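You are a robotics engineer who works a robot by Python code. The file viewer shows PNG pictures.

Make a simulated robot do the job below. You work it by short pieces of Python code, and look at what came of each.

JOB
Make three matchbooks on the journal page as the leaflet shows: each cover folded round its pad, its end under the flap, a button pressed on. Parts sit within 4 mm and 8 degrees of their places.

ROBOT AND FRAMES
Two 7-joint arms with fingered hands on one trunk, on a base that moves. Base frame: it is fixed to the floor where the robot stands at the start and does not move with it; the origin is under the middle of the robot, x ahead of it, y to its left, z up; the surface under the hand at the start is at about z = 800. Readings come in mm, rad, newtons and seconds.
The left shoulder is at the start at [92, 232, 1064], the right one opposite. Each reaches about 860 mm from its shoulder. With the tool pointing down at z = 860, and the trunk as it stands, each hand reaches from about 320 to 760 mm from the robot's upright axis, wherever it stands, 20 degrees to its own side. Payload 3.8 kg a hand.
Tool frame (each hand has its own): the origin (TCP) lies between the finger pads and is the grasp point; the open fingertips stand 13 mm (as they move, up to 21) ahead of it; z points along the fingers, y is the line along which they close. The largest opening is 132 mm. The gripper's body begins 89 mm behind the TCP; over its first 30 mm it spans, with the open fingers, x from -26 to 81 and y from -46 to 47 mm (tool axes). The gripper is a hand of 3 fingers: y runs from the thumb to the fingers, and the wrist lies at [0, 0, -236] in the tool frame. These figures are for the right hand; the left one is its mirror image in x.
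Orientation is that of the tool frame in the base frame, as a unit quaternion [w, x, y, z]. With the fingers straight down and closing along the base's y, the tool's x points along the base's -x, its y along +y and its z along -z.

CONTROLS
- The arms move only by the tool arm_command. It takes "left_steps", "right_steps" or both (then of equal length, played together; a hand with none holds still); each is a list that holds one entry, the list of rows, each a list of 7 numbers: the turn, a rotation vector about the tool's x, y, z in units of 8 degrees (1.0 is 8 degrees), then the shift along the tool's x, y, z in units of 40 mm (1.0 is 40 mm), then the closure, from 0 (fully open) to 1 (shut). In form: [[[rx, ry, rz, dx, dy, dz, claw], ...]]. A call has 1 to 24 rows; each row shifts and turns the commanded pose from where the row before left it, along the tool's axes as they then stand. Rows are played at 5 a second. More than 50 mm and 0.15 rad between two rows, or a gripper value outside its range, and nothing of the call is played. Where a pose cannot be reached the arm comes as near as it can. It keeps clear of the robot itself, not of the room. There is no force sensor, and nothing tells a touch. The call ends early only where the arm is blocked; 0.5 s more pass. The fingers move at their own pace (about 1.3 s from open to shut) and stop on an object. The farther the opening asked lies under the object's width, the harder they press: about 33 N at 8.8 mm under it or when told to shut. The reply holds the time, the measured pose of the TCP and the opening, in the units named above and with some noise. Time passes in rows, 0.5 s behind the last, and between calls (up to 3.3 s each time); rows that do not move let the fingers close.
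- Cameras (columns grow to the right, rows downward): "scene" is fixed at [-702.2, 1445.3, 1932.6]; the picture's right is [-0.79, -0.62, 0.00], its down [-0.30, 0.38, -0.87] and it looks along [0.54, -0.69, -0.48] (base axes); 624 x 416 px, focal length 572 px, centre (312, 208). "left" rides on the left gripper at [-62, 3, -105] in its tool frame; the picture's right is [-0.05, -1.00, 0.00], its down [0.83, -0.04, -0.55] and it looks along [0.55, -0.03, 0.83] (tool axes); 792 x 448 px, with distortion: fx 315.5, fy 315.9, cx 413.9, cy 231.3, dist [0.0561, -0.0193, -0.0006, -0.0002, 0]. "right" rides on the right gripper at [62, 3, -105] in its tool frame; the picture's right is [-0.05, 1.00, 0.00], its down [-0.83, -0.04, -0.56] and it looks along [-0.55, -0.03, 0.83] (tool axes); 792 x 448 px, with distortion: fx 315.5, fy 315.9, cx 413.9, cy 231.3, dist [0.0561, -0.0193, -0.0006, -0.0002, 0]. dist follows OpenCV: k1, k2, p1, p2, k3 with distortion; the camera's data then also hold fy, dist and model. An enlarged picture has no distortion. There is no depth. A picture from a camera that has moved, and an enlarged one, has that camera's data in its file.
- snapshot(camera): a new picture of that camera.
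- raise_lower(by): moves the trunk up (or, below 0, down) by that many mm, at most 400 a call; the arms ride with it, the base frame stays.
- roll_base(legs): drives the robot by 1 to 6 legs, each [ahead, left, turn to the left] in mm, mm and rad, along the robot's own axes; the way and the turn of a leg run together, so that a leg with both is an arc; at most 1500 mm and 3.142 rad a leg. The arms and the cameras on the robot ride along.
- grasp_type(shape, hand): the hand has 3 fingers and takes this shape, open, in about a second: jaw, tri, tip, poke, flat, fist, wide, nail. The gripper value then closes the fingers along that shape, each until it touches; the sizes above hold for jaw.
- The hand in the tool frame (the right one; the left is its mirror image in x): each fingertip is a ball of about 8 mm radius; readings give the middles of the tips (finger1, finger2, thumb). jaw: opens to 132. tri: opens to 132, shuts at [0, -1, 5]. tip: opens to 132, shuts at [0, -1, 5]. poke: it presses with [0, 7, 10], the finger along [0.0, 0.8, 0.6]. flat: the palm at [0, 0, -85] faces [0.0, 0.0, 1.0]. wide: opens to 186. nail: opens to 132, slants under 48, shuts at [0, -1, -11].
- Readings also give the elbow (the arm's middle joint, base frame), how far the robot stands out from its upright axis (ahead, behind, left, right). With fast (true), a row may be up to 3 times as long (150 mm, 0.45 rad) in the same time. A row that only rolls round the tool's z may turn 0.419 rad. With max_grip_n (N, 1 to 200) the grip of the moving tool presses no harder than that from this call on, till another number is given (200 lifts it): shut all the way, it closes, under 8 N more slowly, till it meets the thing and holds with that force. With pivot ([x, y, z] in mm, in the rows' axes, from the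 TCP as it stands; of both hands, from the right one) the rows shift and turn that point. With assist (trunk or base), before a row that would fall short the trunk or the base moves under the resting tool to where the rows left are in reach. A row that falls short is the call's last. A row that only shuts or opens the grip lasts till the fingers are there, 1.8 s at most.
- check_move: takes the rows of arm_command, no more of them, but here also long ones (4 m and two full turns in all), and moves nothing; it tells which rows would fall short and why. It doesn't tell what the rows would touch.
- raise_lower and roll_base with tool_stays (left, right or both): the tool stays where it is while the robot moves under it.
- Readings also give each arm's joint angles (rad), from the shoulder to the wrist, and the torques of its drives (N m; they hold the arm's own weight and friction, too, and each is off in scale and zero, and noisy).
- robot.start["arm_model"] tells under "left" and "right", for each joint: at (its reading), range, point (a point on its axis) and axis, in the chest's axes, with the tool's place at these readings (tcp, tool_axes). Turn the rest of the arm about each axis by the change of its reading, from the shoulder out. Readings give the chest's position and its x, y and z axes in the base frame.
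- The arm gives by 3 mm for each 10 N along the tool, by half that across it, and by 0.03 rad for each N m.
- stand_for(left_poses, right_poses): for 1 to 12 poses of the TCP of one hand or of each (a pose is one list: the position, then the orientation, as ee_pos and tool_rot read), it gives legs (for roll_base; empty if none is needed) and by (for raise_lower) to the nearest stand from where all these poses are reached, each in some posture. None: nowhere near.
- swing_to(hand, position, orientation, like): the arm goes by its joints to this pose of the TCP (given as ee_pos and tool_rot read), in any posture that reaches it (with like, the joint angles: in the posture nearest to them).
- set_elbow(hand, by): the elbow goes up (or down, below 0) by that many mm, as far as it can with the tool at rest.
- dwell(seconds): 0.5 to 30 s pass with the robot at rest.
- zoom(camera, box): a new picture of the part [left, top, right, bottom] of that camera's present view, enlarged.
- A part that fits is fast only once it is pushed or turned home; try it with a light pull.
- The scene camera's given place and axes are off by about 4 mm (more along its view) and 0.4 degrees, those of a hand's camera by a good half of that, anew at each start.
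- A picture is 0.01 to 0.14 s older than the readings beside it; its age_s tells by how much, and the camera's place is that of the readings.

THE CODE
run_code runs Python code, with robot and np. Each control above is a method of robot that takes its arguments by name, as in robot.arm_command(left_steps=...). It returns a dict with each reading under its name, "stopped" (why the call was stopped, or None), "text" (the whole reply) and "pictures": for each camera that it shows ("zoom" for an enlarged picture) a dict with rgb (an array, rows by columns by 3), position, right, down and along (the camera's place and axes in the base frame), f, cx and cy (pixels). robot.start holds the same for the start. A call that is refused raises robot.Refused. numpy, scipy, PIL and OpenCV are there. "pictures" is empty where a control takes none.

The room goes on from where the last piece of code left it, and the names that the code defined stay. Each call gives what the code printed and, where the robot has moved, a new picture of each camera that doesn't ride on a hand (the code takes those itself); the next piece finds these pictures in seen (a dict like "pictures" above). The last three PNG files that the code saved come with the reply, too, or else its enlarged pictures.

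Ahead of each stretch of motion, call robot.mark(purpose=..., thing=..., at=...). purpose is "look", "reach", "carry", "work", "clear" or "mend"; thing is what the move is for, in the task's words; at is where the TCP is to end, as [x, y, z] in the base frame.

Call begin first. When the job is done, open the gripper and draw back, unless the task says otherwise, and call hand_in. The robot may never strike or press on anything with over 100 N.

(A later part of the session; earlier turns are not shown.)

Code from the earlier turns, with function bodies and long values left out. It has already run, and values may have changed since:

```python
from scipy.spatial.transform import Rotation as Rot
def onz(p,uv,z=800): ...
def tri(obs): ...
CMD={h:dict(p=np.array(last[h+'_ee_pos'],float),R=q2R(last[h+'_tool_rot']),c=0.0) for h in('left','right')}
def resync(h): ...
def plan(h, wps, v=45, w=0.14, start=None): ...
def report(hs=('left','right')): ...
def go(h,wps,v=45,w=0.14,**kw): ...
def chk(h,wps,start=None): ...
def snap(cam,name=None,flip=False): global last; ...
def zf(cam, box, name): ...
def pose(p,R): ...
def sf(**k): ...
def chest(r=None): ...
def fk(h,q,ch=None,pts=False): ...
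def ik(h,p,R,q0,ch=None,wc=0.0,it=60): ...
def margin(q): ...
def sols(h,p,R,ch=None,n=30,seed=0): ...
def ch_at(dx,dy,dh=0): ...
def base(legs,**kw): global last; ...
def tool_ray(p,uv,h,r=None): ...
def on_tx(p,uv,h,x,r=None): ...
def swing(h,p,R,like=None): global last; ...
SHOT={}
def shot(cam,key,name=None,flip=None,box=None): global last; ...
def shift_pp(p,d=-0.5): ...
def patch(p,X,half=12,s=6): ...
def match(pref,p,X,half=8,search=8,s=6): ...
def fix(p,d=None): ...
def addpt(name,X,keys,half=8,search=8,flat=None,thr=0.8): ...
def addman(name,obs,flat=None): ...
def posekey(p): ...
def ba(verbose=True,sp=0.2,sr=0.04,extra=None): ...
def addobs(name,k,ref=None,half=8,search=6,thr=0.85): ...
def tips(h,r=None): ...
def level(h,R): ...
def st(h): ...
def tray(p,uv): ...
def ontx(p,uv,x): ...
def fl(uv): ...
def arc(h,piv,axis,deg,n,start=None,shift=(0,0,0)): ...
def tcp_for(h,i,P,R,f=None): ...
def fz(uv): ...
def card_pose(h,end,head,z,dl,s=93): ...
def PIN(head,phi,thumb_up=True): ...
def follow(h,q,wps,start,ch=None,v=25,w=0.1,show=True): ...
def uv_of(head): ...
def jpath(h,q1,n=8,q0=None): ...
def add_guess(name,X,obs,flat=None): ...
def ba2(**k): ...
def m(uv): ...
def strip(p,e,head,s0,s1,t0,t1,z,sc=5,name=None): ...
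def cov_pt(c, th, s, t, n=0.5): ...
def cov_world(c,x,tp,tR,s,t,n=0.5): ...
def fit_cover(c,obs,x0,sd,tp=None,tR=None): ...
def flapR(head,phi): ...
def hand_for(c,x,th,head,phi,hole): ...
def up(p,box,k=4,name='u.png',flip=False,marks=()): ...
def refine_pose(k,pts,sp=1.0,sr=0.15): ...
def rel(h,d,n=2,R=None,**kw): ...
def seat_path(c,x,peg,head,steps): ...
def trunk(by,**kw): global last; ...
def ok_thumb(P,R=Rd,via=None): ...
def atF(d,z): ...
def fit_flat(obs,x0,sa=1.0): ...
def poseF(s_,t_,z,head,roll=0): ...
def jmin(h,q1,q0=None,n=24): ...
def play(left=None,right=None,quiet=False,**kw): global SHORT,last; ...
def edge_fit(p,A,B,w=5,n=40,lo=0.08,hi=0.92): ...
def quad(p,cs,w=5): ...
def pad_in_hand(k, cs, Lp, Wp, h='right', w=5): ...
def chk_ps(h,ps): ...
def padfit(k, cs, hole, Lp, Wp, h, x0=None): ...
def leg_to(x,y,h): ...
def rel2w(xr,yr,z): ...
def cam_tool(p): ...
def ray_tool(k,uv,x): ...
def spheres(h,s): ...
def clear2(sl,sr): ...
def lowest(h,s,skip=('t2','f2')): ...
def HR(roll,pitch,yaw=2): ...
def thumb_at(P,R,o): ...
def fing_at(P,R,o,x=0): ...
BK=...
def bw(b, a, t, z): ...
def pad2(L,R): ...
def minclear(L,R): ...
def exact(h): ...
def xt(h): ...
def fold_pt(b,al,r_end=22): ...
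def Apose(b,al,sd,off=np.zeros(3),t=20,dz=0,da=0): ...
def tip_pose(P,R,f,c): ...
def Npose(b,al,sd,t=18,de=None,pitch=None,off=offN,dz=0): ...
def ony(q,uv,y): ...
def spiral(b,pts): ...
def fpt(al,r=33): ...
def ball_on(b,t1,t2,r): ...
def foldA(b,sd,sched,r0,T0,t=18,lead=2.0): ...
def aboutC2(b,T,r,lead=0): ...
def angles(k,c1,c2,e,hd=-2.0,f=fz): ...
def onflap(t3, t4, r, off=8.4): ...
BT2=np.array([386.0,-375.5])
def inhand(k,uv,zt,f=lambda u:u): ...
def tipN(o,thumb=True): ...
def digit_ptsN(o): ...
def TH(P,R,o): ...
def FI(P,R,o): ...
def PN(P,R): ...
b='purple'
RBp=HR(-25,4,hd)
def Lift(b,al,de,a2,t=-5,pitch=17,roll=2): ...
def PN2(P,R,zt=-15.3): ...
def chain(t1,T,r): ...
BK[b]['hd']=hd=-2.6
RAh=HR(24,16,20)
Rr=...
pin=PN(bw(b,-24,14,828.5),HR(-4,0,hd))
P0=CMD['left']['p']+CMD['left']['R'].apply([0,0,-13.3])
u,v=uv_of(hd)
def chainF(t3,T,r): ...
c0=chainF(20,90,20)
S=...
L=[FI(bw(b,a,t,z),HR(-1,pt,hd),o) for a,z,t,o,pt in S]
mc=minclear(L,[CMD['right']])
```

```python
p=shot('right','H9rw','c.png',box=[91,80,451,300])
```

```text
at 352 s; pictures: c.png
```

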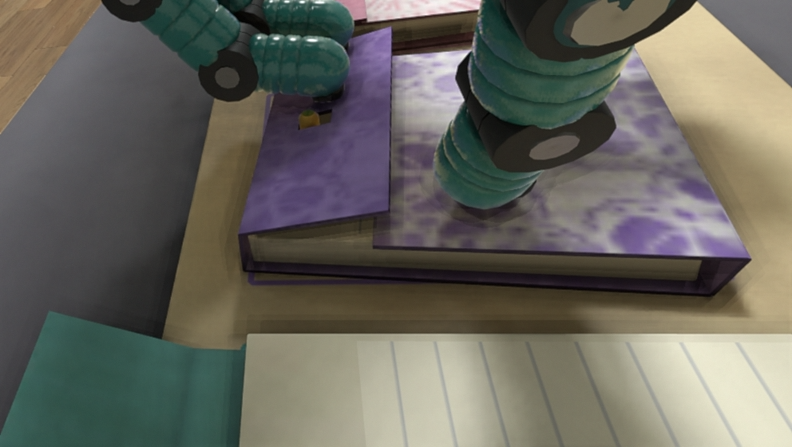

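```python
angles('H9rw',(714,294),(750,259),(374,246),-3)
q=fix(SHOT['H9rw']); A=onz(q,fz((243,270)),807); B=onz(q,fz((714,294)),807); print('cover',A,B,np.degrees(np.arctan2((B-A)[1],(B-A)[0])))
A=onz(q,fz((249,281)),806.7); B=onz(q,fz((410,283)),806.7); print('outline',A,B,np.degrees(np.arctan2((B-A)[1],(B-A)[0])))
print('peg',onz(q,fz((310,114)),824.2),'tip',onz(q,fz((374,246)),816),'teal pad',onz(q,fz((247,335)),815),onz(q,fz((790,335)),815),'C2',onz(q,fz((750,259)),818))
```

```text
H9rw C1 [ 462.8 -604.4  807.2] spine 9.4 mm at 70, panel 57.9 mm at 180, outer 110
cover [ 379.57 -600.11  807.  ] [ 462.88 -604.27  807.  ] -2.8537133269070196
outline [ 381.26 -603.15  806.7 ] [ 414.39 -602.81  806.7 ] 0.5814059175517323
peg [ 394.66 -563.54  824.2 ] tip [ 408.1  -601.49  816.  ] teal pad [ 384.82 -624.4   815.  ] [ 465.51 -619.23  815.  ] C2 [ 464.91 -606.54  818.  ]
at 352 s; pictures: none, as the robot has not moved
```

```python
BK[b]['peg']=np.array([393.5,-561.8]); BK[b]['hd']=hd=-2.8
robot.mark(purpose='work',thing='spine of the purple cover (press it square)',at=[403,-604,833])
Bp=dict(CMD['left'],p=CMD['left']['p']+[4,0,-4.2])
RNg=HR(12,10,20)
Rr=plan('right',[dict(p=CMD['right']['p']+[3,0,12],n=2),dict(TH([476,-582,832],RNg,126),n=3),dict(TH([482,-580,817],RNg,126),n=2),dict(TH([468,-580,816.5],RNg,126),n=4)])
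L=plan('left',[dict(Bp,n=2)])
Rr=[CMD['right']]+Rr
mc=minclear(L,Rr); print(mc)
if mc[0]>2:
    play(left=L,right=Rr,quiet=True); st('right'); print(xt('right')[2]); print(xt('left')-bw(b,0,0,0))
    p=shot('right','H10r','a.png'); p=shot('right','H10rz','c.png',box=[181,90,481,290]); p=shot('left','H10l','b.png')
```

```text
(1.1, 'box', 'box')
at 352 s; pictures: none, as the robot has not moved
```

```python
import inspect
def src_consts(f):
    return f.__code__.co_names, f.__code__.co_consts
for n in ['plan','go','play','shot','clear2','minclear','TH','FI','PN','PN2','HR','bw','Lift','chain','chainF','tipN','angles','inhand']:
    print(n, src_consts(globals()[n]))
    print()
print(st('left')); print(st('right'))
print(xt('left')); print(xt('right'))
```

```text
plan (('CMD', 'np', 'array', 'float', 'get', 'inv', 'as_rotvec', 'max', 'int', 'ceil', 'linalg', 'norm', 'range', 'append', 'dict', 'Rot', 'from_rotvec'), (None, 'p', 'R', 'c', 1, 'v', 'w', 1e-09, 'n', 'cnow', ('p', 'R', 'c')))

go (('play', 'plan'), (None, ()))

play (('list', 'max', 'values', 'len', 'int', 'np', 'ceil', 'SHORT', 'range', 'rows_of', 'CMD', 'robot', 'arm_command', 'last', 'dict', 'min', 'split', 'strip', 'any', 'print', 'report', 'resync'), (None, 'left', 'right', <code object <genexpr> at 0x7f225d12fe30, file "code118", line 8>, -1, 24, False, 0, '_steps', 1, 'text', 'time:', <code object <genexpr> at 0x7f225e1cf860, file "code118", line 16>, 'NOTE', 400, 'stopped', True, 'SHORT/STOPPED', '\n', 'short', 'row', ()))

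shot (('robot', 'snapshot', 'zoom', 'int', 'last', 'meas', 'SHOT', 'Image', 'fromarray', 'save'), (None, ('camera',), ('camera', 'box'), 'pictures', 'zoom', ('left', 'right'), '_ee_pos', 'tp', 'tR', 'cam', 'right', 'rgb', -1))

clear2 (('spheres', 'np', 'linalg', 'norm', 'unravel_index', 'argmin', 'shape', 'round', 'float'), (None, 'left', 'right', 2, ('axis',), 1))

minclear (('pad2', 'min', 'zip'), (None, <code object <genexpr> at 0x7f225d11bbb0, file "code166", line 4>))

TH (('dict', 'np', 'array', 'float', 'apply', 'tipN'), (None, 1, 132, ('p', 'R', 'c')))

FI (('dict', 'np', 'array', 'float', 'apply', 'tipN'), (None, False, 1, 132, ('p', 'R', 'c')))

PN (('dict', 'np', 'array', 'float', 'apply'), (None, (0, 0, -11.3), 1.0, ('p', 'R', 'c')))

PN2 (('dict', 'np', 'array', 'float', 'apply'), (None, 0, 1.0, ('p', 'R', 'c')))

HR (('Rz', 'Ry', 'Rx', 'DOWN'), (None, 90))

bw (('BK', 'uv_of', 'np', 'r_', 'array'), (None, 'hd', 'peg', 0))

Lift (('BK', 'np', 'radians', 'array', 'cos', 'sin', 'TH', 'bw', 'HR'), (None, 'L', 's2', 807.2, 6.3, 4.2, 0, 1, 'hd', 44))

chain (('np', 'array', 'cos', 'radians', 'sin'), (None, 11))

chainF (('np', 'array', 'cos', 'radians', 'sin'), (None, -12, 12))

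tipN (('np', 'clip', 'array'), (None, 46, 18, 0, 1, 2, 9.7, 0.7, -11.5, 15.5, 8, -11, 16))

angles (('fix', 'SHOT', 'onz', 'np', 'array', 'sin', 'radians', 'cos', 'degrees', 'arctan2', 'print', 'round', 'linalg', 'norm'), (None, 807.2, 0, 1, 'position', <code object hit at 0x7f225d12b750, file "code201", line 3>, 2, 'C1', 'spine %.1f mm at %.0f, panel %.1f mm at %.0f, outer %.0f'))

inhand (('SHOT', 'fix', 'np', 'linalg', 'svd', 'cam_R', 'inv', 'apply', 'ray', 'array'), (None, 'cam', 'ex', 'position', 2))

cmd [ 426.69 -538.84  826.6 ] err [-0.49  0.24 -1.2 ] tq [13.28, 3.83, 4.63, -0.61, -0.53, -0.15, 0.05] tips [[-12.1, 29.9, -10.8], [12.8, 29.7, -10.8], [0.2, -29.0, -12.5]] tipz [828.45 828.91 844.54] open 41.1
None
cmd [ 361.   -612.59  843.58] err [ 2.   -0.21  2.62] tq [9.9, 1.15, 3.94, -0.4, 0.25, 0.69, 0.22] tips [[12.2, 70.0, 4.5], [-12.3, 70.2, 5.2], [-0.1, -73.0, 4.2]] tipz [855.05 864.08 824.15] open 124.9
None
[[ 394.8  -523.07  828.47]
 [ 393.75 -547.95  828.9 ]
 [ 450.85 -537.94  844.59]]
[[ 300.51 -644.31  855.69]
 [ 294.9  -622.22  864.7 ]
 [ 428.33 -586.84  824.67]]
at 352 s; pictures: none, as the robot has not moved
```

```python
shot('left','L0','l0.png')
shot('right','R0','r0.png')
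shot('scene','S0','s0.png',box=[280,130,440,240])
print(list(SHOT.keys())[-10:])
```

```text
['H7rz', 'H7l', 'H8rz', 'H8l', 'H9rz', 'H9l', 'H9rw', 'L0', 'R0', 'S0']
at 352 s; pictures: l0.png, r0.png, s0.png
```

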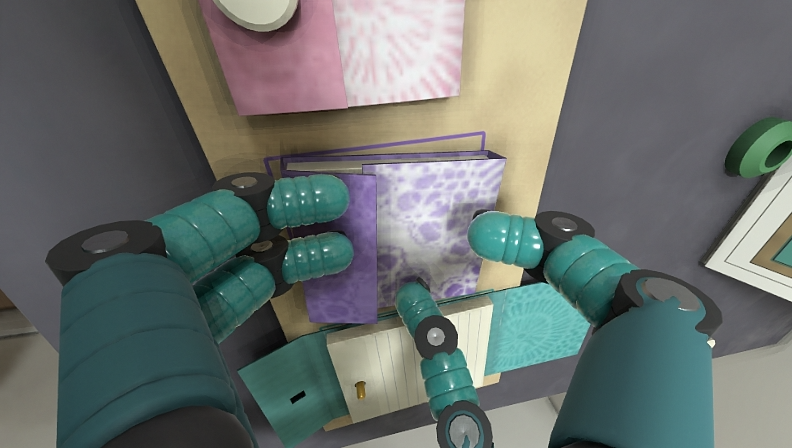

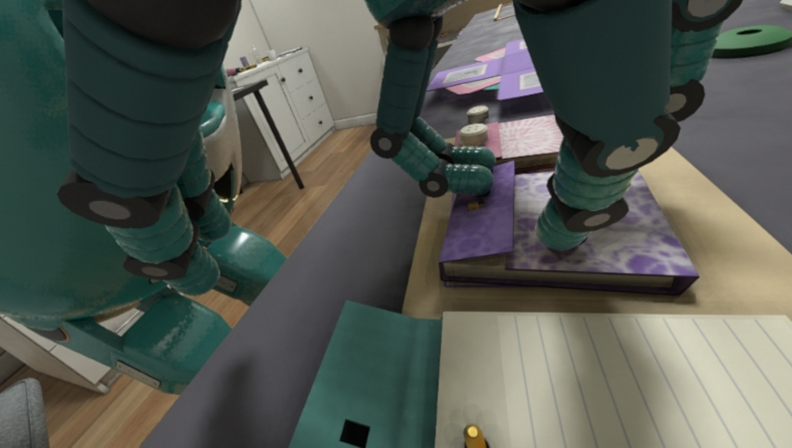

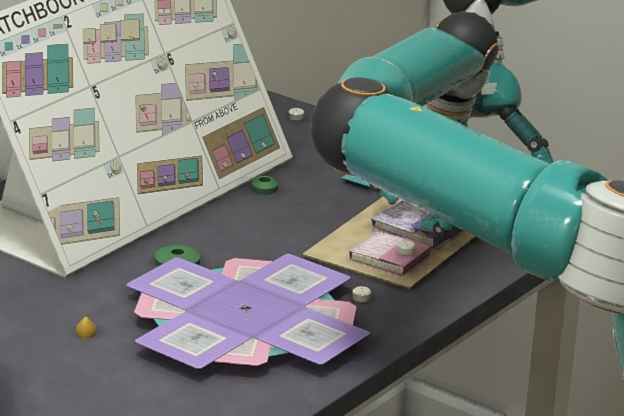

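```python
def twist(s, piv, deg, dz=0):
    Rr=Rot.from_euler('z',deg,degrees=True)
    piv=np.array([piv[0],piv[1],0.])
    return dict(p=piv+Rr.apply(s['p']-piv)+[0,0,dz],R=Rr*s['R'],c=s['c'])
pg=BK['purple']['peg']
Bp=dict(p=CMD['left']['p']+[3,0,-4.2],R=CMD['left']['R'],c=CMD['left']['c'])
Bt=twist(Bp,pg,6.5)
BK['purple']['hd']=3.5; hd=3.5
for roll,pitch,yaw in [(12,10,20),(16,10,20),(18,10,18),(20,12,20),(16,10,14)]:
    R_=HR(roll,pitch,yaw)
    for t in [-10,-18]:
        s=TH(bw('purple',76,t,816.5),R_,126)
        print(roll,pitch,yaw,t,clear2(Bt,s),lowest('right',s))
print(bw('purple',71,0,0), BK['purple'])
```

```text
12 10 20 -10 (-6.5, 'body', 'box') (826.0, 't1')
12 10 20 -18 (0.4, 'box', 'box') (826.0, 't1')
16 10 20 -10 (3.2, 'box', 'box') (826.0, 't1')
16 10 20 -18 (8.4, 'box', 'box') (826.0, 't1')
18 10 18 -10 (5.5, 'box', 'box') (826.0, 't1')
18 10 18 -18 (10.9, 'box', 'box') (826.0, 't1')
20 12 20 -10 (13.3, 'body', 'box') (825.0, 't1')
20 12 20 -18 (19.2, 'box', 'box') (825.0, 't1')
16 10 14 -10 (-2.1, 'box', 'body') (826.0, 't1')
16 10 14 -18 (4.1, 'box', 'box') (826.0, 't1')
[ 464.37 -557.47    0.  ] {'peg': array([ 393.5, -561.8]), 'hd': 3.5, 's1': 125.5, 's2': 136.5, 'L': 196, 'W': 77}
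at 352 s; pictures: none, as the robot has not moved
```

```python
Rs=HR(18,10,18)
Lp=plan('left',[dict(Bp,n=3),dict(Bp,n=2),dict(Bt,n=5),dict(Bt,n=1)])
cur=dict(CMD['right'])
Rp_=plan('right',[dict(cur,n=3),dict(TH(bw('purple',42,-27,833),HR(23,15,20),125),n=2),dict(TH(bw('purple',84,-20,832),Rs,126),n=4),dict(TH(bw('purple',92,-16,818),Rs,126),n=2)])
print(len(Lp),len(Rp_),minclear(Lp,Rp_))
mc=minclear(Lp,Rp_)
if mc[0]>2:
    robot.mark(purpose='work',thing='purple cover: press the flap, set the book straight',at=[float(x) for x in Bt['p']])
    play(left=Lp,right=Rp_)
    st('left');st('right')
    shot('left','L1','l0.png'); shot('right','R1','r0.png')
```

```text
11 11 (17.6, 'body', 'box')
left p [ 426.8 -535.3  820.5] err [-0.06 -0.41 -1.9 ] rot err [ 0.12  0.14 -0.09] open 39.8 q [2.15, 0.28, -1.4, 1.41, -1.75, 1.48, 1.59] elbow [319.8, -242.5, 1073.7]
right p [ 419.7 -593.5  835. ] err [-0.18  1.54  0.75] rot err [ 0.17  0.07 -0.14] open 126.9 q [2.08, 1.38, -1.64, 1.78, -1.02, 1.31, 0.52] elbow [277.5, -863.3, 1123.1]
t 354.9 stopped None base [-71.4, -423.1, 0.086] chest [-25.2, -419.2, 1050.2]
cmd [ 426.86 -534.89  822.4 ] err [-0.06 -0.41 -1.9 ] tq [12.96, 4.03, 4.59, -0.56, -0.11, -0.01, -0.05] tips [[-11.6, 27.6, -11.2], [12.1, 27.6, -11.2], [0.2, -29.0, -12.5]] tipz [824.59 824.93 839.59] open 39.8
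cmd [ 419.88 -595.04  834.25] err [-0.18  1.54  0.75] tq [16.46, 2.28, 7.29, -1.1, 0.2, -0.1, 0.1] tips [[12.4, 71.4, 5.1], [-12.2, 70.8, 4.4], [0.1, -71.8, 3.9]] tipz [838.83 846.95 818.84] open 126.9
at 355 s; pictures: scene, l0.png, r0.png
```

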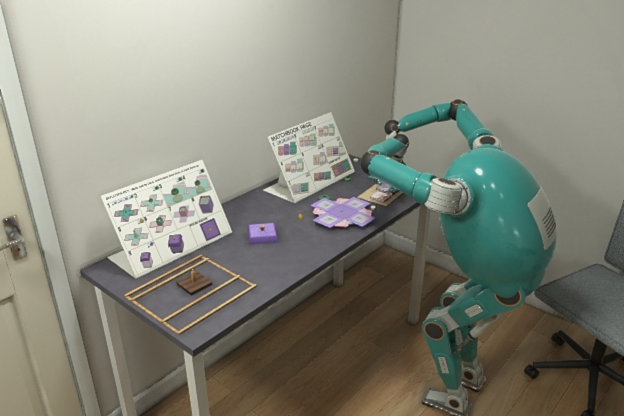

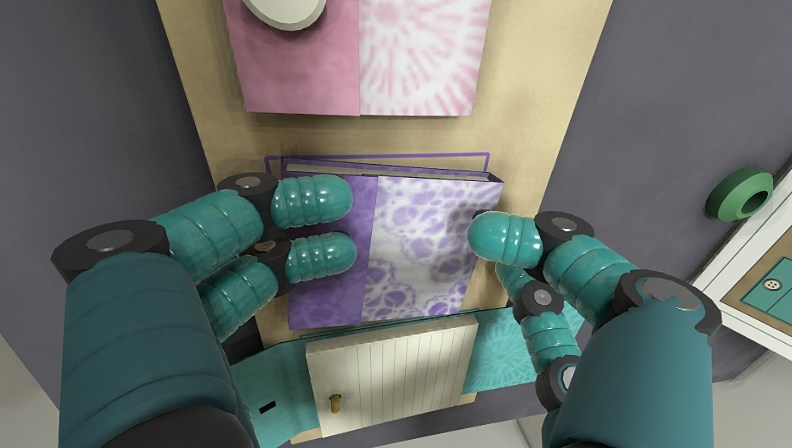

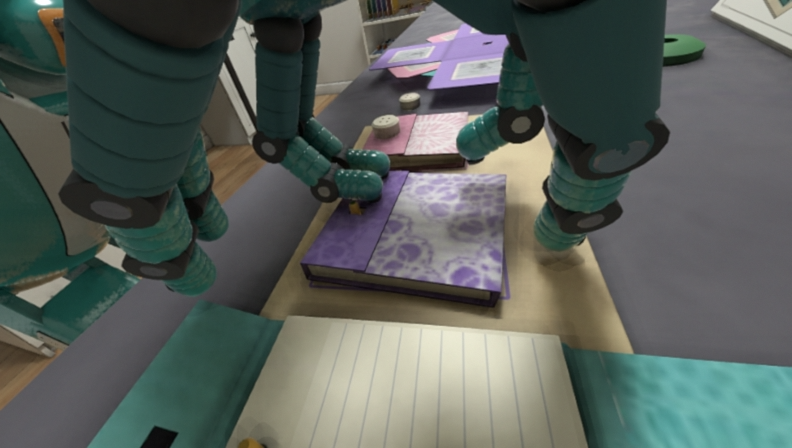

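```python
shot('right','R1z','r0.png',box=[792-560,448-340,792-260,448-150])
shot('left','L1z','l0.png',box=[250,120,530,280])
for k in ['R1z','L1z']: print(SHOT[k]['rgb'].shape)
import dis
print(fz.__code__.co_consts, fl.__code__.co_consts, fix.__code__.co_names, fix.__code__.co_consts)
```

```text
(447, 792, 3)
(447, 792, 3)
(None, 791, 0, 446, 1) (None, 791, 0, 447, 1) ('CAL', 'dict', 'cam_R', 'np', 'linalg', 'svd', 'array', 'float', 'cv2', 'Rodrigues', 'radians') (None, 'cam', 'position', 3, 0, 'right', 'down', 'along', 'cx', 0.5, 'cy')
at 355 s; pictures: r0.png, l0.png
```

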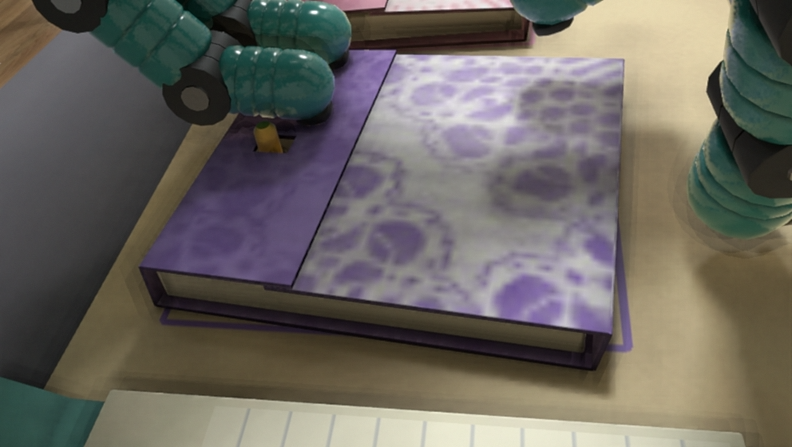

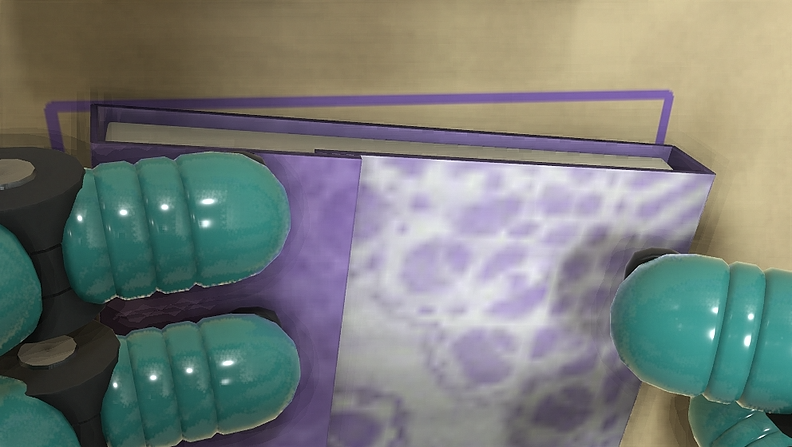

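```python
qr=fix(SHOT['R1z']); ql=fix(SHOT['L1z'])
def pr(n,q,uv,z): 
    P=onz(q,uv,z); print(n,np.round(P,1)); return P
a1=pr('base near right',qr,fz((157,306)),807.2); a2=pr('base far right C1',qr,fz((596,369)),807.2)
o1=pr('outl near right',qr,fz((164,321)),806.8); o2=pr('outl far right',qr,fz((631,349)),806.8)
print('book hd',np.degrees(np.arctan2(*(a2-a1)[1::-1])),'outline',np.degrees(np.arctan2(*(o2-o1)[1::-1])))
pr('peg top',qr,fz((263,124)),824.2)
angles('R1z',(596,369),(612,333),(264,286),hd=-2)
b1=pr('base near left',ql,(91,103),807.2); b2=pr('base far left',ql,(673,145),807.2)
p1=pr('outl near left',ql,(47,104),806.8); p2=pr('outl far left',ql,(670,93),806.8)
print('book hd',np.degrees(np.arctan2(*(b2-b1)[1::-1])),'outline',np.degrees(np.arctan2(*(p2-p1)[1::-1])))
```

```text
base near right [ 378.7 -599.9  807.2]
base far right C1 [ 462.2 -604.4  807.2]
outl near right [ 381.7 -603.   806.8]
outl far right [ 467.7 -599.6  806.8]
book hd -3.139657034869987 outline 2.3112097953033923
peg top [ 393.5 -561.5  824.2]
R1z C1 [ 462.2 -604.4  807.2] spine 10.0 mm at 78, panel 58.1 mm at 178, outer 99
base near left [ 380.8 -519.6  807.2]
base far left [ 465.5 -524.8  807.2]
outl near left [ 375.5 -520.   806.8]
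outl far left [ 462.9 -516.5  806.8]
book hd -3.5274491095225278 outline 2.279576450353446
at 355 s; pictures: none, as the robot has not moved
```

```python
BK['purple']['peg']=np.array([393.5,-561.5]); BK['purple']['hd']=-3.3
w1=TH(bw('purple',83,-10,816.3),Rs,126)
w2=TH(bw('purple',75.8,-10,816.3),Rs,126)
BK['purple']['hd']=3.2
w3=TH(bw('purple',75.8,-10,816.3),Rs,126)
Rp_=plan('right',[dict(w1,n=2),dict(w2,n=3),dict(w3,n=4)])
Lp=plan('left',[dict(p=CMD['left']['p']+[0,0,0.6],R=CMD['left']['R'],c=CMD['left']['c'],n=2)])
mc=minclear(Lp,Rp_); print(mc)
if mc[0]>2:
    robot.mark(purpose='work',thing='purple cover: square the spine, set the book straight',at=[float(x) for x in w3['p']])
    play(left=Lp,right=Rp_)
    st('left');st('right')
    shot('right','R2z','r0.png',box=[792-600,448-340,792-280,448-150])
    shot('left','L2z','l0.png',box=[250,120,530,280])
```

```text
(5.1, 'box', 'box')
left p [ 427.  -533.8  823.3] err [0.14 1.09 0.3 ] rot err [ 0.12  0.14 -0.09] open 40.1 q [2.15, 0.29, -1.4, 1.42, -1.75, 1.48, 1.59] elbow [318.6, -239.3, 1072.7]
right p [ 402.8 -591.4  832.8] err [-0.51 -1.26  0.25] rot err [ 0.18 -0.08 -0.26] open 126.0 q [2.07, 1.41, -1.63, 1.86, -1.04, 1.28, 0.57] elbow [269.8, -870.5, 1122.3]
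t 357.1 stopped None base [-71.4, -423.1, 0.086] chest [-25.1, -419.3, 1050.2]
cmd [ 426.86 -534.89  823.  ] err [0.14 1.09 0.3 ] tq [13.26, 3.82, 4.77, -0.6, -0.34, -0.13, 0.0] tips [[-11.6, 27.6, -11.2], [12.1, 27.6, -11.2], [0.2, -29.0, -12.5]] tipz [827.39 827.73 842.39] open 40.1
cmd [ 403.31 -590.14  832.55] err [-0.51 -1.26  0.25] tq [15.56, 2.03, 6.97, -0.32, 0.65, 0.1, -0.06] tips [[12.4, 71.4, 5.1], [-12.2, 70.8, 4.4], [0.1, -71.8, 3.9]] tipz [836.45 844.55 816.82] open 126.0
at 357 s; pictures: scene, r0.png, l0.png
```

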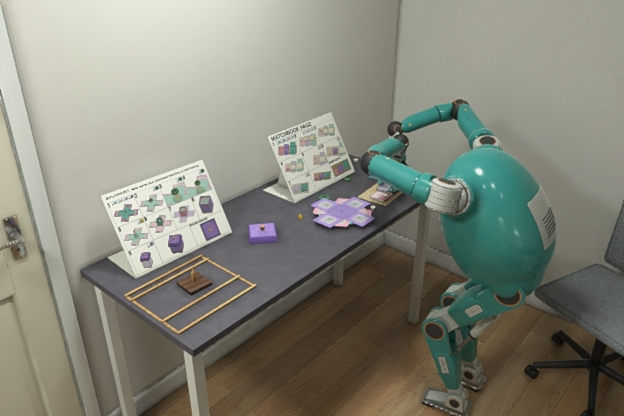

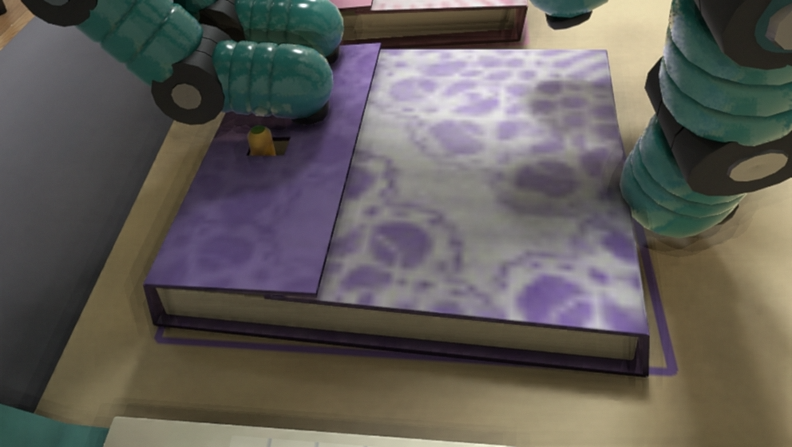

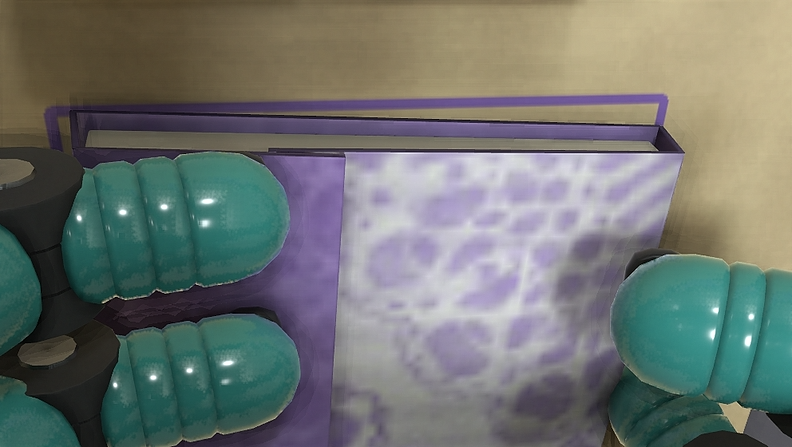

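```python
qr=fix(SHOT['R2z']); ql=fix(SHOT['L2z'])
a1=pr('base near right',qr,fz((153,324)),807.2); a2=pr('base far right C1',qr,fz((648,375)),807.2)
o1=pr('outl near right',qr,fz((157,338)),806.8); o2=pr('outl far right',qr,fz((674,371)),806.8)
print('book hd',np.degrees(np.arctan2(*(a2-a1)[1::-1])),'outline',np.degrees(np.arctan2(*(o2-o1)[1::-1])))
pr('peg top',qr,fz((258,130)),824.2)
angles('R2z',(648,375),(648,335),(265,295),hd=0)
b1=pr('base near left',ql,(69,111),807.2); b2=pr('base far left',ql,(661,126),807.2)
p1=pr('outl near left',ql,(47,108),806.8); p2=pr('outl far left',ql,(666,97),806.8)
print('book hd',np.degrees(np.arctan2(*(b2-b1)[1::-1])),'outline',np.degrees(np.arctan2(*(p2-p1)[1::-1])))
print(xt('right'))
```

```text
base near right [ 378.6 -601.2  807.2]
base far right C1 [ 461.8 -601.8  807.2]
outl near right [ 380.3 -603.9  806.8]
outl far right [ 465.6 -600.3  806.8]
book hd -0.4224700376823046 outline 2.3994740004884463
peg top [ 392.8 -563.7  824.2]
R2z C1 [ 461.8 -601.8  807.2] spine 9.7 mm at 97, panel 57.7 mm at 178, outer 81
base near left [ 378.6 -518.5  807.2]
base far left [ 463.2 -519.3  807.2]
outl near left [ 376.  -518.3  806.8]
outl far left [ 463.1 -514.8  806.8]
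book hd -0.5955770096057437 outline 2.266956840500057
[[ 335.97 -622.62  835.87]
 [ 330.8  -599.94  843.94]
 [ 467.71 -568.49  816.47]]
at 357 s; pictures: none, as the robot has not moved
```

```python
BK['purple']['hd']=6.2
w3=TH(bw('purple',75.8,-10,816.3),Rs,126)
w4=TH(bw('purple',82,-10,817),Rs,126)
Rp_=plan('right',[dict(w3,n=2),dict(w3,n=1),dict(w4,n=2)])
Lp=plan('left',[dict(CMD['left'],n=1)])
mc=minclear(Lp,Rp_); print(mc)
if mc[0]>1:
    play(right=Rp_)
    st('left');st('right')
    shot('right','R2z','r0.png',box=[792-600,448-340,792-280,448-150])
    shot('left','L2z','l0.png',box=[250,120,530,280])
```

```text
(3.1, 'box', 'box')
right p [ 408.3 -584.4  833.1] err [-1.37  1.07 -0.15] rot err [ 0.08  0.14 -0.12] open 126.4 q [2.07, 1.38, -1.62, 1.83, -1.03, 1.29, 0.57] elbow [278.1, -861.8, 1120.5]
t 358.6 stopped None base [-71.4, -423.1, 0.086] chest [-25.2, -419.2, 1050.2]
cmd [ 426.86 -534.89  823.  ] err [0.14 1.19 0.4 ] tq [13.63, 3.8, 4.68, -0.7, -0.31, -0.03, -0.04] tips [[-11.6, 27.6, -11.2], [12.1, 27.6, -11.2], [0.2, -29.0, -12.5]] tipz [827.49 827.83 842.49] open 39.9
cmd [ 409.67 -585.47  833.25] err [-1.37  1.07 -0.15] tq [16.72, 2.32, 7.5, -1.26, 0.25, -0.01, 0.02] tips [[12.4, 71.4, 5.1], [-12.2, 70.8, 4.4], [0.5, -71.3, 5.1]] tipz [837.06 845.14 815.66] open 126.4
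at 359 s; pictures: scene, r0.png, l0.png
```

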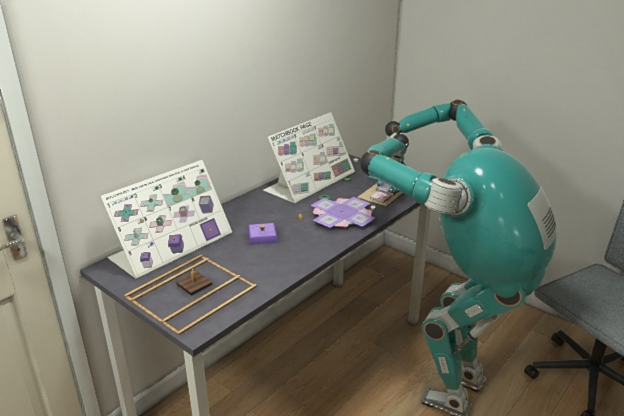

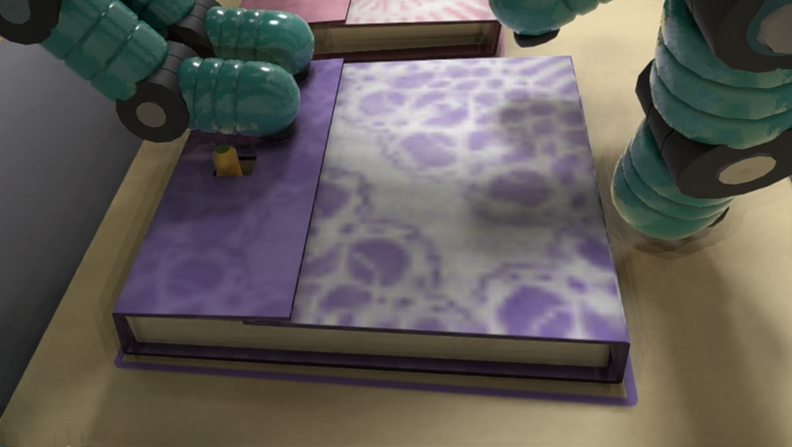

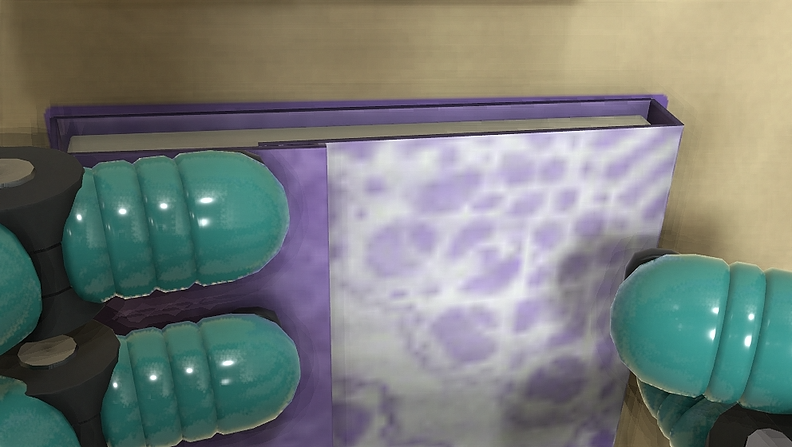

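```python
qr=fix(SHOT['R2z'])
a1=pr('base near right',qr,fz((123,352)),807.2); a2=pr('base far right C1',qr,fz((622,382)),807.2)
print('book hd',np.degrees(np.arctan2(*(a2-a1)[1::-1])))
pr('peg top',qr,fz((222,149)),824.2)
angles('R2z',(622,382),(629,342),(244,320),hd=3)
BK['purple']['peg']=np.array([393.3,-562.8]); BK['purple']['hd']=3.0; hd=3.0
Rh=HR(32,10,20)
wps=[dict(TH(bw('purple',78,-18,834),HR(22,10,19),126),n=2),dict(TH(bw('purple',30,-26,835),HR(30,10,20),124),n=3),dict(TH(bw('purple',7.5,-25,831),Rh,124),n=2),dict(TH(bw('purple',7.5,-25,824.5),Rh,124),n=2)]
Rp_=plan('right',wps)
Lp=plan('left',[dict(CMD['left'],n=1)])
print(minclear(Lp,Rp_))
print([clear2(CMD['left'],s) for s in Rp_])
print(chk_ps('right',Rp_))
```

```text
base near right [ 382.3 -600.5  807.2]
base far right C1 [ 466.2 -596.1  807.2]
book hd 3.0016333157231005
peg top [ 394.1 -561.8  824.2]
R2z C1 [ 466.2 -596.1  807.2] spine 9.9 mm at 90, panel 58.2 mm at 179, outer 89
(15.8, 'body', 'box')
[(15.8, 'body', 'box'), (27.4, 'box', 'body'), (28.7, 'box', 'box'), (32.9, 'box', 'box'), (31.5, 'f2', 't2'), (26.0, 'f2', 't2'), (23.0, 'f2', 't2'), (22.9, 'f2', 't2'), (23.0, 'f2', 't2')]
every row is in reach
right fingertips at the last pose, as now bent (base frame): [[272.0, -644.0, 843.0], [267.0, -624.0, 855.0], [401.0, -586.0, 824.0]]
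at 359 s; pictures: scene
```

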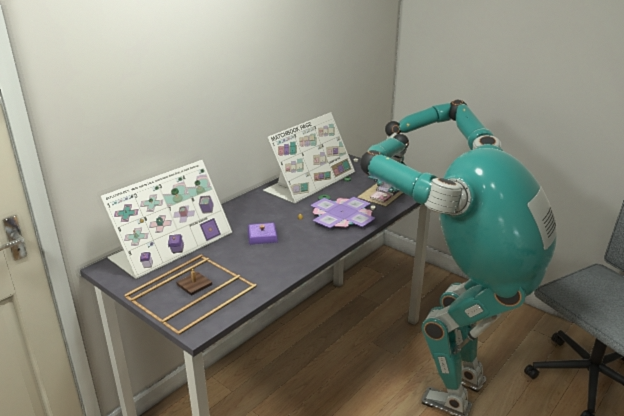

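```python
robot.mark(purpose='work',thing='purple flap: hold it down',at=[float(x) for x in wps[-1]['p']])
print(BT2, RBp.as_matrix().round(2))
RB2=HR(0,0,-42)
lw=[dict(CMD['left'],n=len(Rp_)),dict(p=CMD['left']['p']+[0,4,24],R=HR(-1,-10,0),c=0.72,n=2),dict(p=np.array([405,-460,868.]),R=HR(0,-3,-18),c=0.76,n=4),dict(p=np.array([386,-378,845.]),R=RB2,c=0.78,n=5)]
Lp=plan('left',lw)
print(len(Lp),minclear(Lp,Rp_))
print(chk_ps('left',Lp[len(Rp_):]))
```

```text
[ 386.  -375.5] [[ 0.07 -1.   -0.05]
 [-0.9  -0.04 -0.42]
 [ 0.42  0.07 -0.9 ]]
20 (15.8, 'body', 'box')
every row is in reach
left fingertips at the last pose, as now bent (base frame): [[373.0, -350.0, 855.0], [357.0, -368.0, 855.0], [408.0, -398.0, 856.0]]
at 359 s; pictures: scene
```

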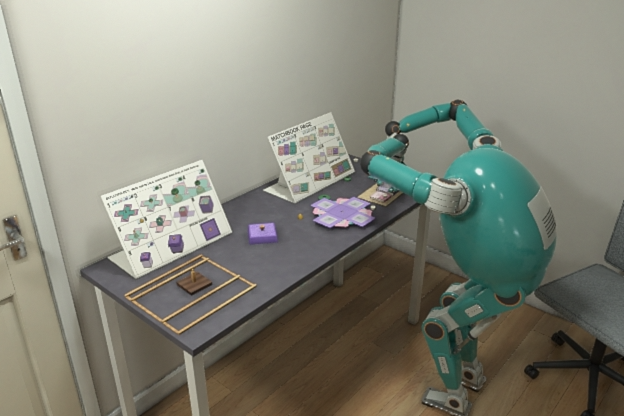

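```python
play(right=Rp_)
st('right'); print(xt('right'))
shot('left','L3','l0.png'); shot('right','R3','r0.png')
```

```text
right p [ 336.8 -614.5  842.6] err [-0.87 -1.42  2.43] rot err [ 0.29 -0.37 -0.12] open 123.2 q [1.99, 1.66, -1.63, 2.04, -0.84, 1.18, 0.36] elbow [206.8, -920.3, 1123.3]
t 360.7 stopped None base [-71.4, -423.1, 0.086] chest [-25.3, -419.9, 1048.7]
cmd [ 337.67 -613.08  840.17] err [-0.87 -1.42  2.43] tq [9.95, 2.57, 5.61, -0.8, 0.05, 0.01, 0.15] tips [[12.3, 69.9, 5.3], [-12.2, 69.5, 6.0], [0.2, -70.8, 4.7]] tipz [843.32 855.53 826.82] open 123.2
[[ 272.66 -645.15  843.17]
 [ 267.74 -624.46  855.36]
 [ 400.7  -587.94  826.59]]
at 361 s; pictures: scene, l0.png, r0.png
```

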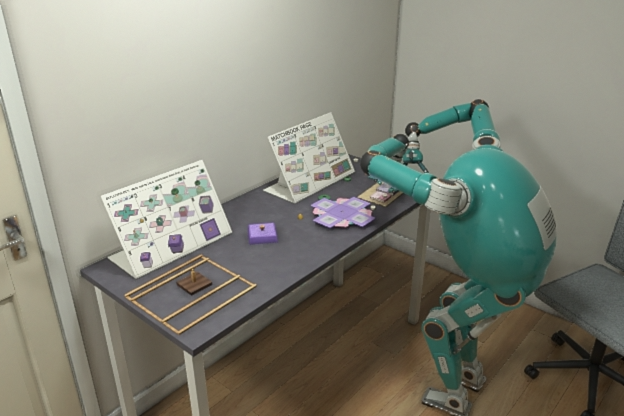

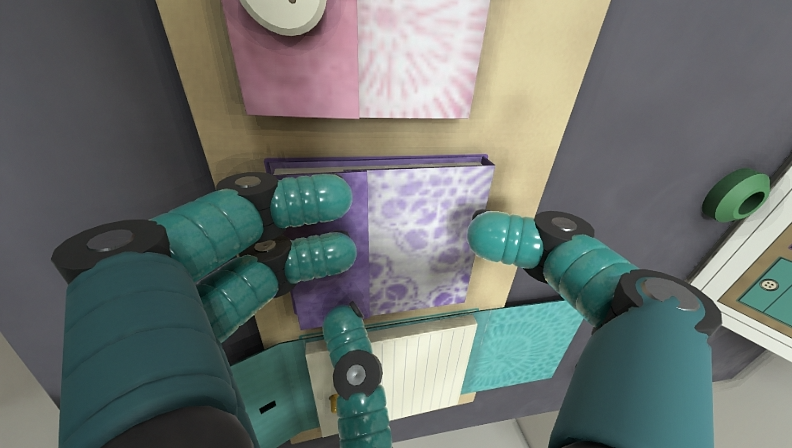

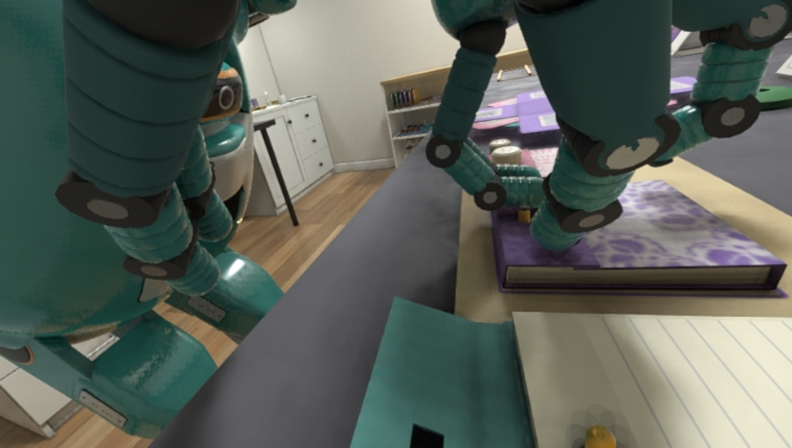

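```python
robot.mark(purpose='reach',thing='button for the purple matchbook',at=[386,-378,799])
Lp=plan('left',lw[1:])
play(left=Lp)
st('left')
shot('left','L4','l0.png'); SHOT['L4']['ex']=exact('left')
shot('right','R4','r0.png')
```

```text
left p [ 386.2 -377.9  842.4] err [ 0.2  0.1 -2.6] rot err [ 0.04 -0.36 -0.1 ] open 29.9 q [2.03, 0.74, -1.27, 1.81, -1.52, 1.59, 0.69] elbow [311.8, -88.1, 1073.1]
t 363.3 stopped None base [-71.4, -423.1, 0.086] chest [-25.2, -419.8, 1048.7]
cmd [ 386. -378.  845.] err [ 0.2  0.1 -2.6] tq [13.63, 3.01, 4.92, -0.65, -0.01, 0.02, -0.05] tips [[-11.3, 22.7, -11.2], [12.3, 23.4, -11.6], [-0.2, -24.1, -11.8]] tipz [853.56 853.84 854.3 ] open 29.9
at 363 s; pictures: scene, l0.png, r0.png
```

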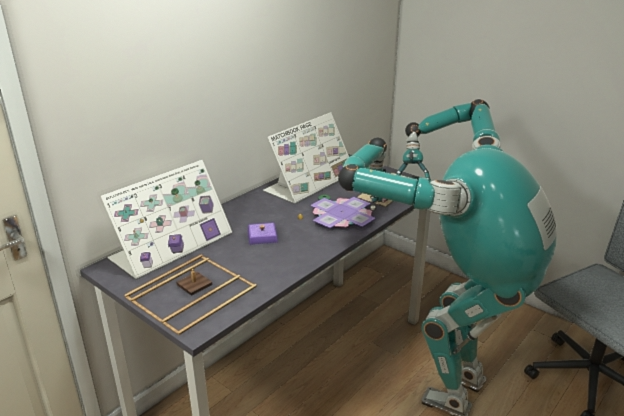

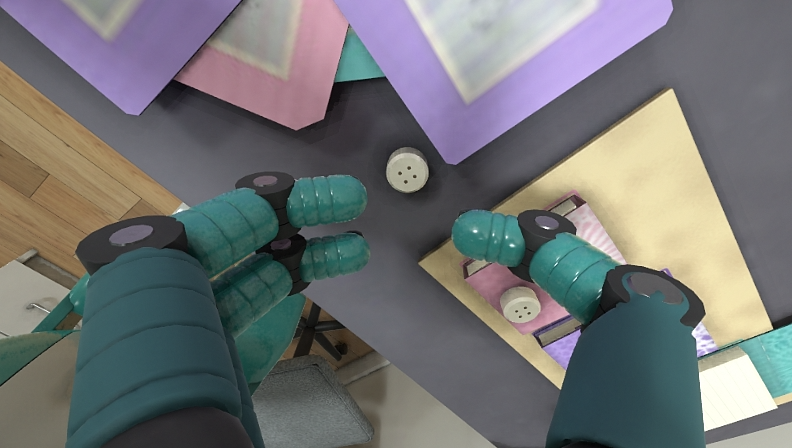

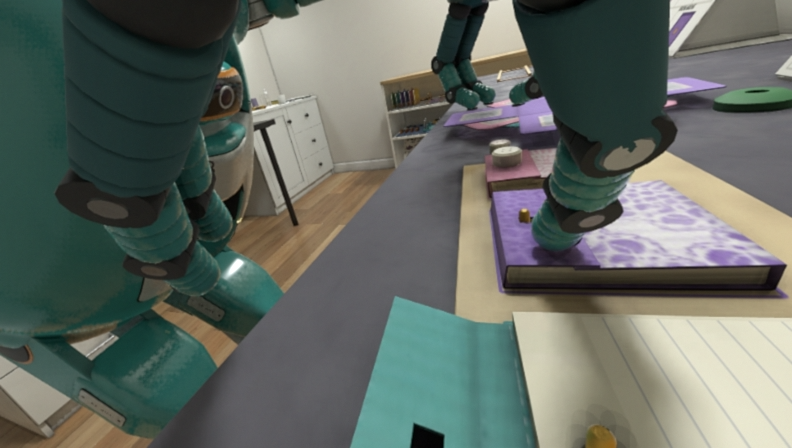

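```python
ql=fix(SHOT['L4']); ex=exact('left'); print(ex[0] if isinstance(ex,tuple) else ex)
p,R=ex[0],ex[1]
for n,uv,z in [('btn top',(407.5,173),811.5),('corner a',(455,165),818),('corner b',(447,162),818),('edge',(410,117),818),('edge2',(520,121),818),('page corner',(419,263),806.7),('pink corner',(295,129),812),('pink corner2',(323,121),812),('pinkbtn',(521,308),829),('pink book near left',(463,263),807)]:
    P=onz(ql,uv,z); print(n,P.round(1),'tool',R.inv().apply(P-p).round(1))
print(xt('left'))
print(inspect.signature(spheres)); S=spheres('left',CMD['left']); print(type(S),len(S))
```

```text
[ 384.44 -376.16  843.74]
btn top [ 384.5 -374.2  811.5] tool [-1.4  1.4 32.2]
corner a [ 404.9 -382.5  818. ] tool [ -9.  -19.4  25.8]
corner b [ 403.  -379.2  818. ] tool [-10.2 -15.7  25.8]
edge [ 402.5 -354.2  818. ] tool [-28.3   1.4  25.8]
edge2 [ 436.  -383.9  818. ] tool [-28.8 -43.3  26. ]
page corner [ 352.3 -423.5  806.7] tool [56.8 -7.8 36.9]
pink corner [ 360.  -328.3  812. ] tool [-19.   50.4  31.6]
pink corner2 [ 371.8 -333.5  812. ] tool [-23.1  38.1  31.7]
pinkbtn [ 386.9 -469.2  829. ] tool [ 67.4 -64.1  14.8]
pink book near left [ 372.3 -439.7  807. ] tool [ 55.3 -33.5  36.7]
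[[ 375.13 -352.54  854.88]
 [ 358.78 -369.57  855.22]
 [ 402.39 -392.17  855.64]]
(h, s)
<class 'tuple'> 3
at 363 s; pictures: none, as the robot has not moved
```

```python
shot('right','R4z','r0.png',box=[792-620,448-190,792-420,448-70])
shot('scene','S4z','s0.png',box=[330,190,400,235])
shot('left','L4z','l0.png',box=[250,60,530,220])
```

```text
at 363 s; pictures: r0.png, s0.png, l0.png
```

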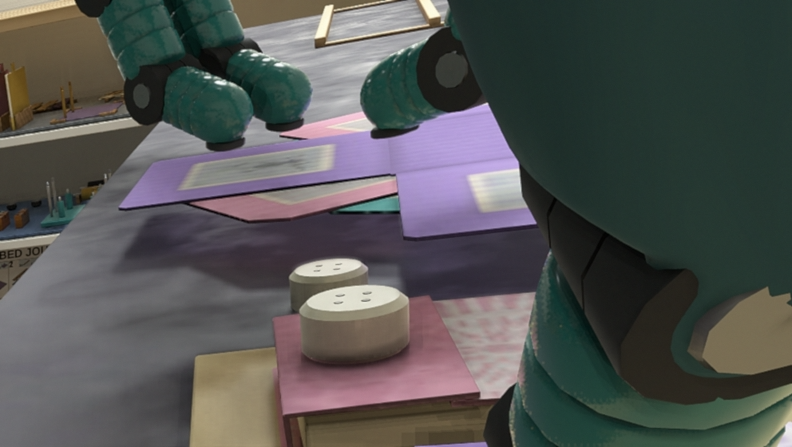

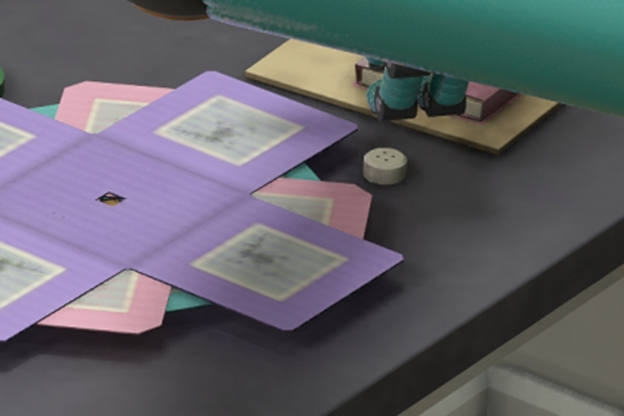

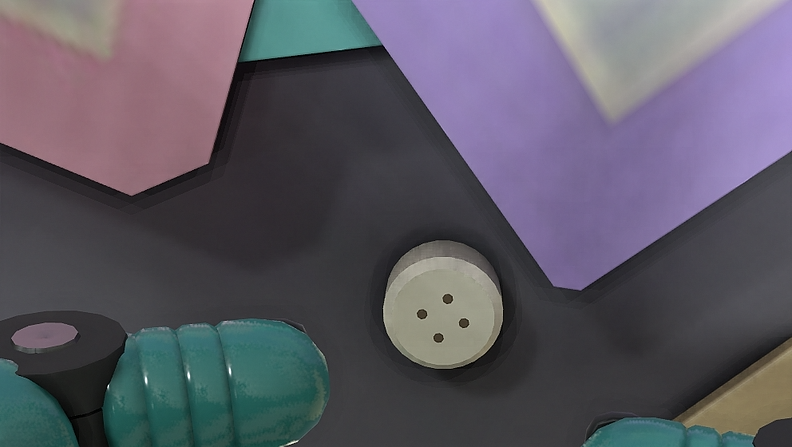

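```python
qr=fix(SHOT['R4z']); ql=fix(SHOT['L4z']); qs=fix(SHOT['S4z'])
for n,ul,ur,us in [('corner b',(554,287),(404,237),(357,129)),('corner a',(580,290),(413,239),(356,125)),('pink1',(133,195),(246,221),(372,195)),('pink2',(209,163),(291,218),(357,184)),('btn',(443,318),(328,267),(385,157))]:
    print(n,tri([(ql,ul),(qr,fz(ur))]), tri([(ql,ul),(qr,fz(ur)),(qs,us)]))
```

```text
corner b (array([ 403.46, -379.59,  817.62]), [np.float64(1.1206989871131328), np.float64(1.120698987113181)]) (array([ 403.78, -379.33,  817.94]), [np.float64(1.3853007455441664), np.float64(0.9571055696135751), np.float64(0.6627885602280883)])
corner a (array([ 405.82, -382.61,  817.46]), [np.float64(0.6502746815549877), np.float64(0.6502746815550094)]) (array([ 406.2 , -382.34,  817.89]), [np.float64(0.9592266822904729), np.float64(0.6246867235109053), np.float64(0.7934935363134885)])
pink1 (array([ 363.01, -328.87,  816.58]), [np.float64(0.6640438006472809), np.float64(0.6640438006472023)]) (array([ 363.45, -329.07,  817.27]), [np.float64(0.8052135828695378), np.float64(0.92809595676048), np.float64(0.7728956237514211)])
pink2 (array([ 375.68, -332.87,  816.64]), [np.float64(1.1435840163075819), np.float64(1.143584016307563)]) (array([ 375.6 , -333.47,  817.2 ]), [np.float64(1.1145857997261162), np.float64(1.4203515962850202), np.float64(0.8164974658053392)])
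btn (array([ 384.85, -374.73,  811.  ]), [np.float64(1.1088579496959146), np.float64(1.1088579496959423)]) (array([ 385.07, -374.61,  811.25]), [np.float64(1.255478895878981), np.float64(1.0151703363052595), np.float64(0.4346511298078668)])
at 363 s; pictures: none, as the robot has not moved
```

```python
BT2=np.array([384.7,-374.5]); RB2=HR(0,0,-46.5)
tgt=np.r_[BT2,0]-RB2.apply([-1.5,1.5,0]); tgt[2]=821
err=exact('left')[0]-CMD['left']['p']; print(err,tgt)
go('left',[dict(p=tgt-np.r_[err[:2]*0.6,0],R=RB2,c=0.785,n=3)])
ex=exact('left'); print(ex[0], ex[0]-CMD['left']['p'])
shot('left','L5z','l0.png',box=[280,100,560,260]); SHOT['L5z']['ex']=ex
```

```text
[-1.56  1.84 -1.26] [ 384.64 -376.62  821.  ]
left p [ 384.8 -377.4  820.8] err [-0.78  0.33 -0.2 ] rot err [-0.3   0.13  0.19] open 29.0 q [1.99, 0.74, -1.29, 1.81, -1.56, 1.56, 0.61] elbow [312.9, -87.1, 1061.0]
t 364.2 stopped None base [-71.4, -423.1, 0.086] chest [-25.1, -419.9, 1048.7]
[ 384.48 -376.67  820.21] [-1.1   1.06 -0.79]
at 364 s; pictures: scene, l0.png
```

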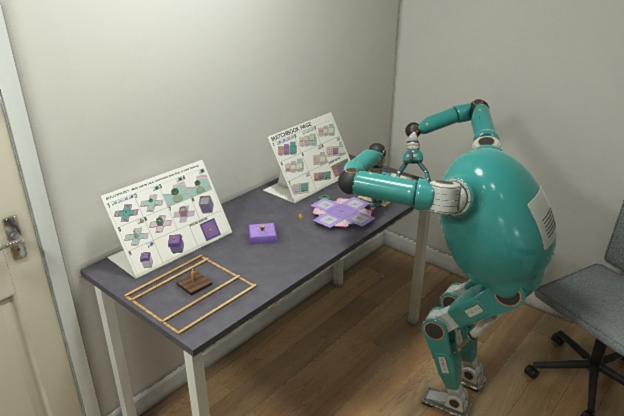

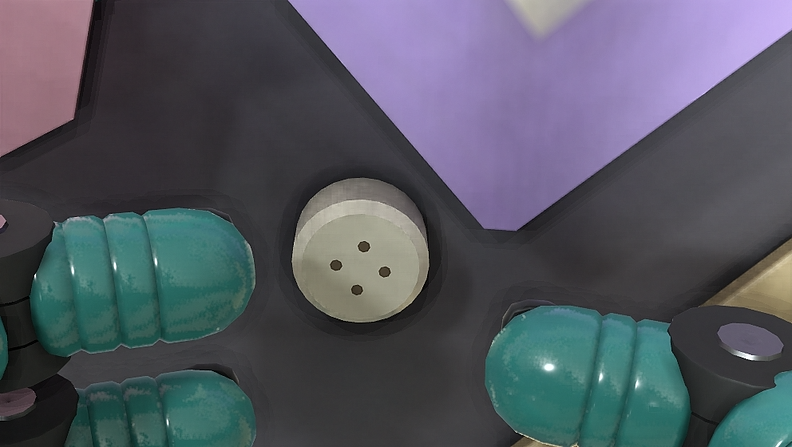

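```python
ql=fix(SHOT['L5z']); p,R=SHOT['L5z']['ex'][:2]
for n,uv,z in [('btn top',(360.3,268.3),811.2),('corner a',(519,230),817.6),('corner b',(484,228),817.6),('pink2',(74,119),816.6)]:
    P=onz(ql,uv,z); print(n,P.round(1),'tool',R.inv().apply(P-p).round(1))
for n,uv,z in [('thumb nail edge',(530,301),p[2]+2.2),('finger nail edge',(215,209),p[2]+2.2)]:
    P=onz(ql,uv,z); print(n,P.round(1),'tool',R.inv().apply(P-p).round(1))
```

```text
btn top [ 384.4 -374.9  811.2] tool [-1.3  1.4  9. ]
corner a [ 406.3 -382.9  817.6] tool [-11.5 -19.6   2.6]
corner b [ 403.1 -379.5  817.6] tool [-11.5 -14.9   2.6]
pink2 [ 375.  -333.   816.6] tool [-23.3  38.1   3.5]
thumb nail edge [ 401.8 -390.   822.4] tool [ -3.4 -21.6  -2.2]
finger nail edge [ 381.2 -352.1  822.4] tool [-14.6  20.1  -2.3]
at 364 s; pictures: none, as the robot has not moved
```

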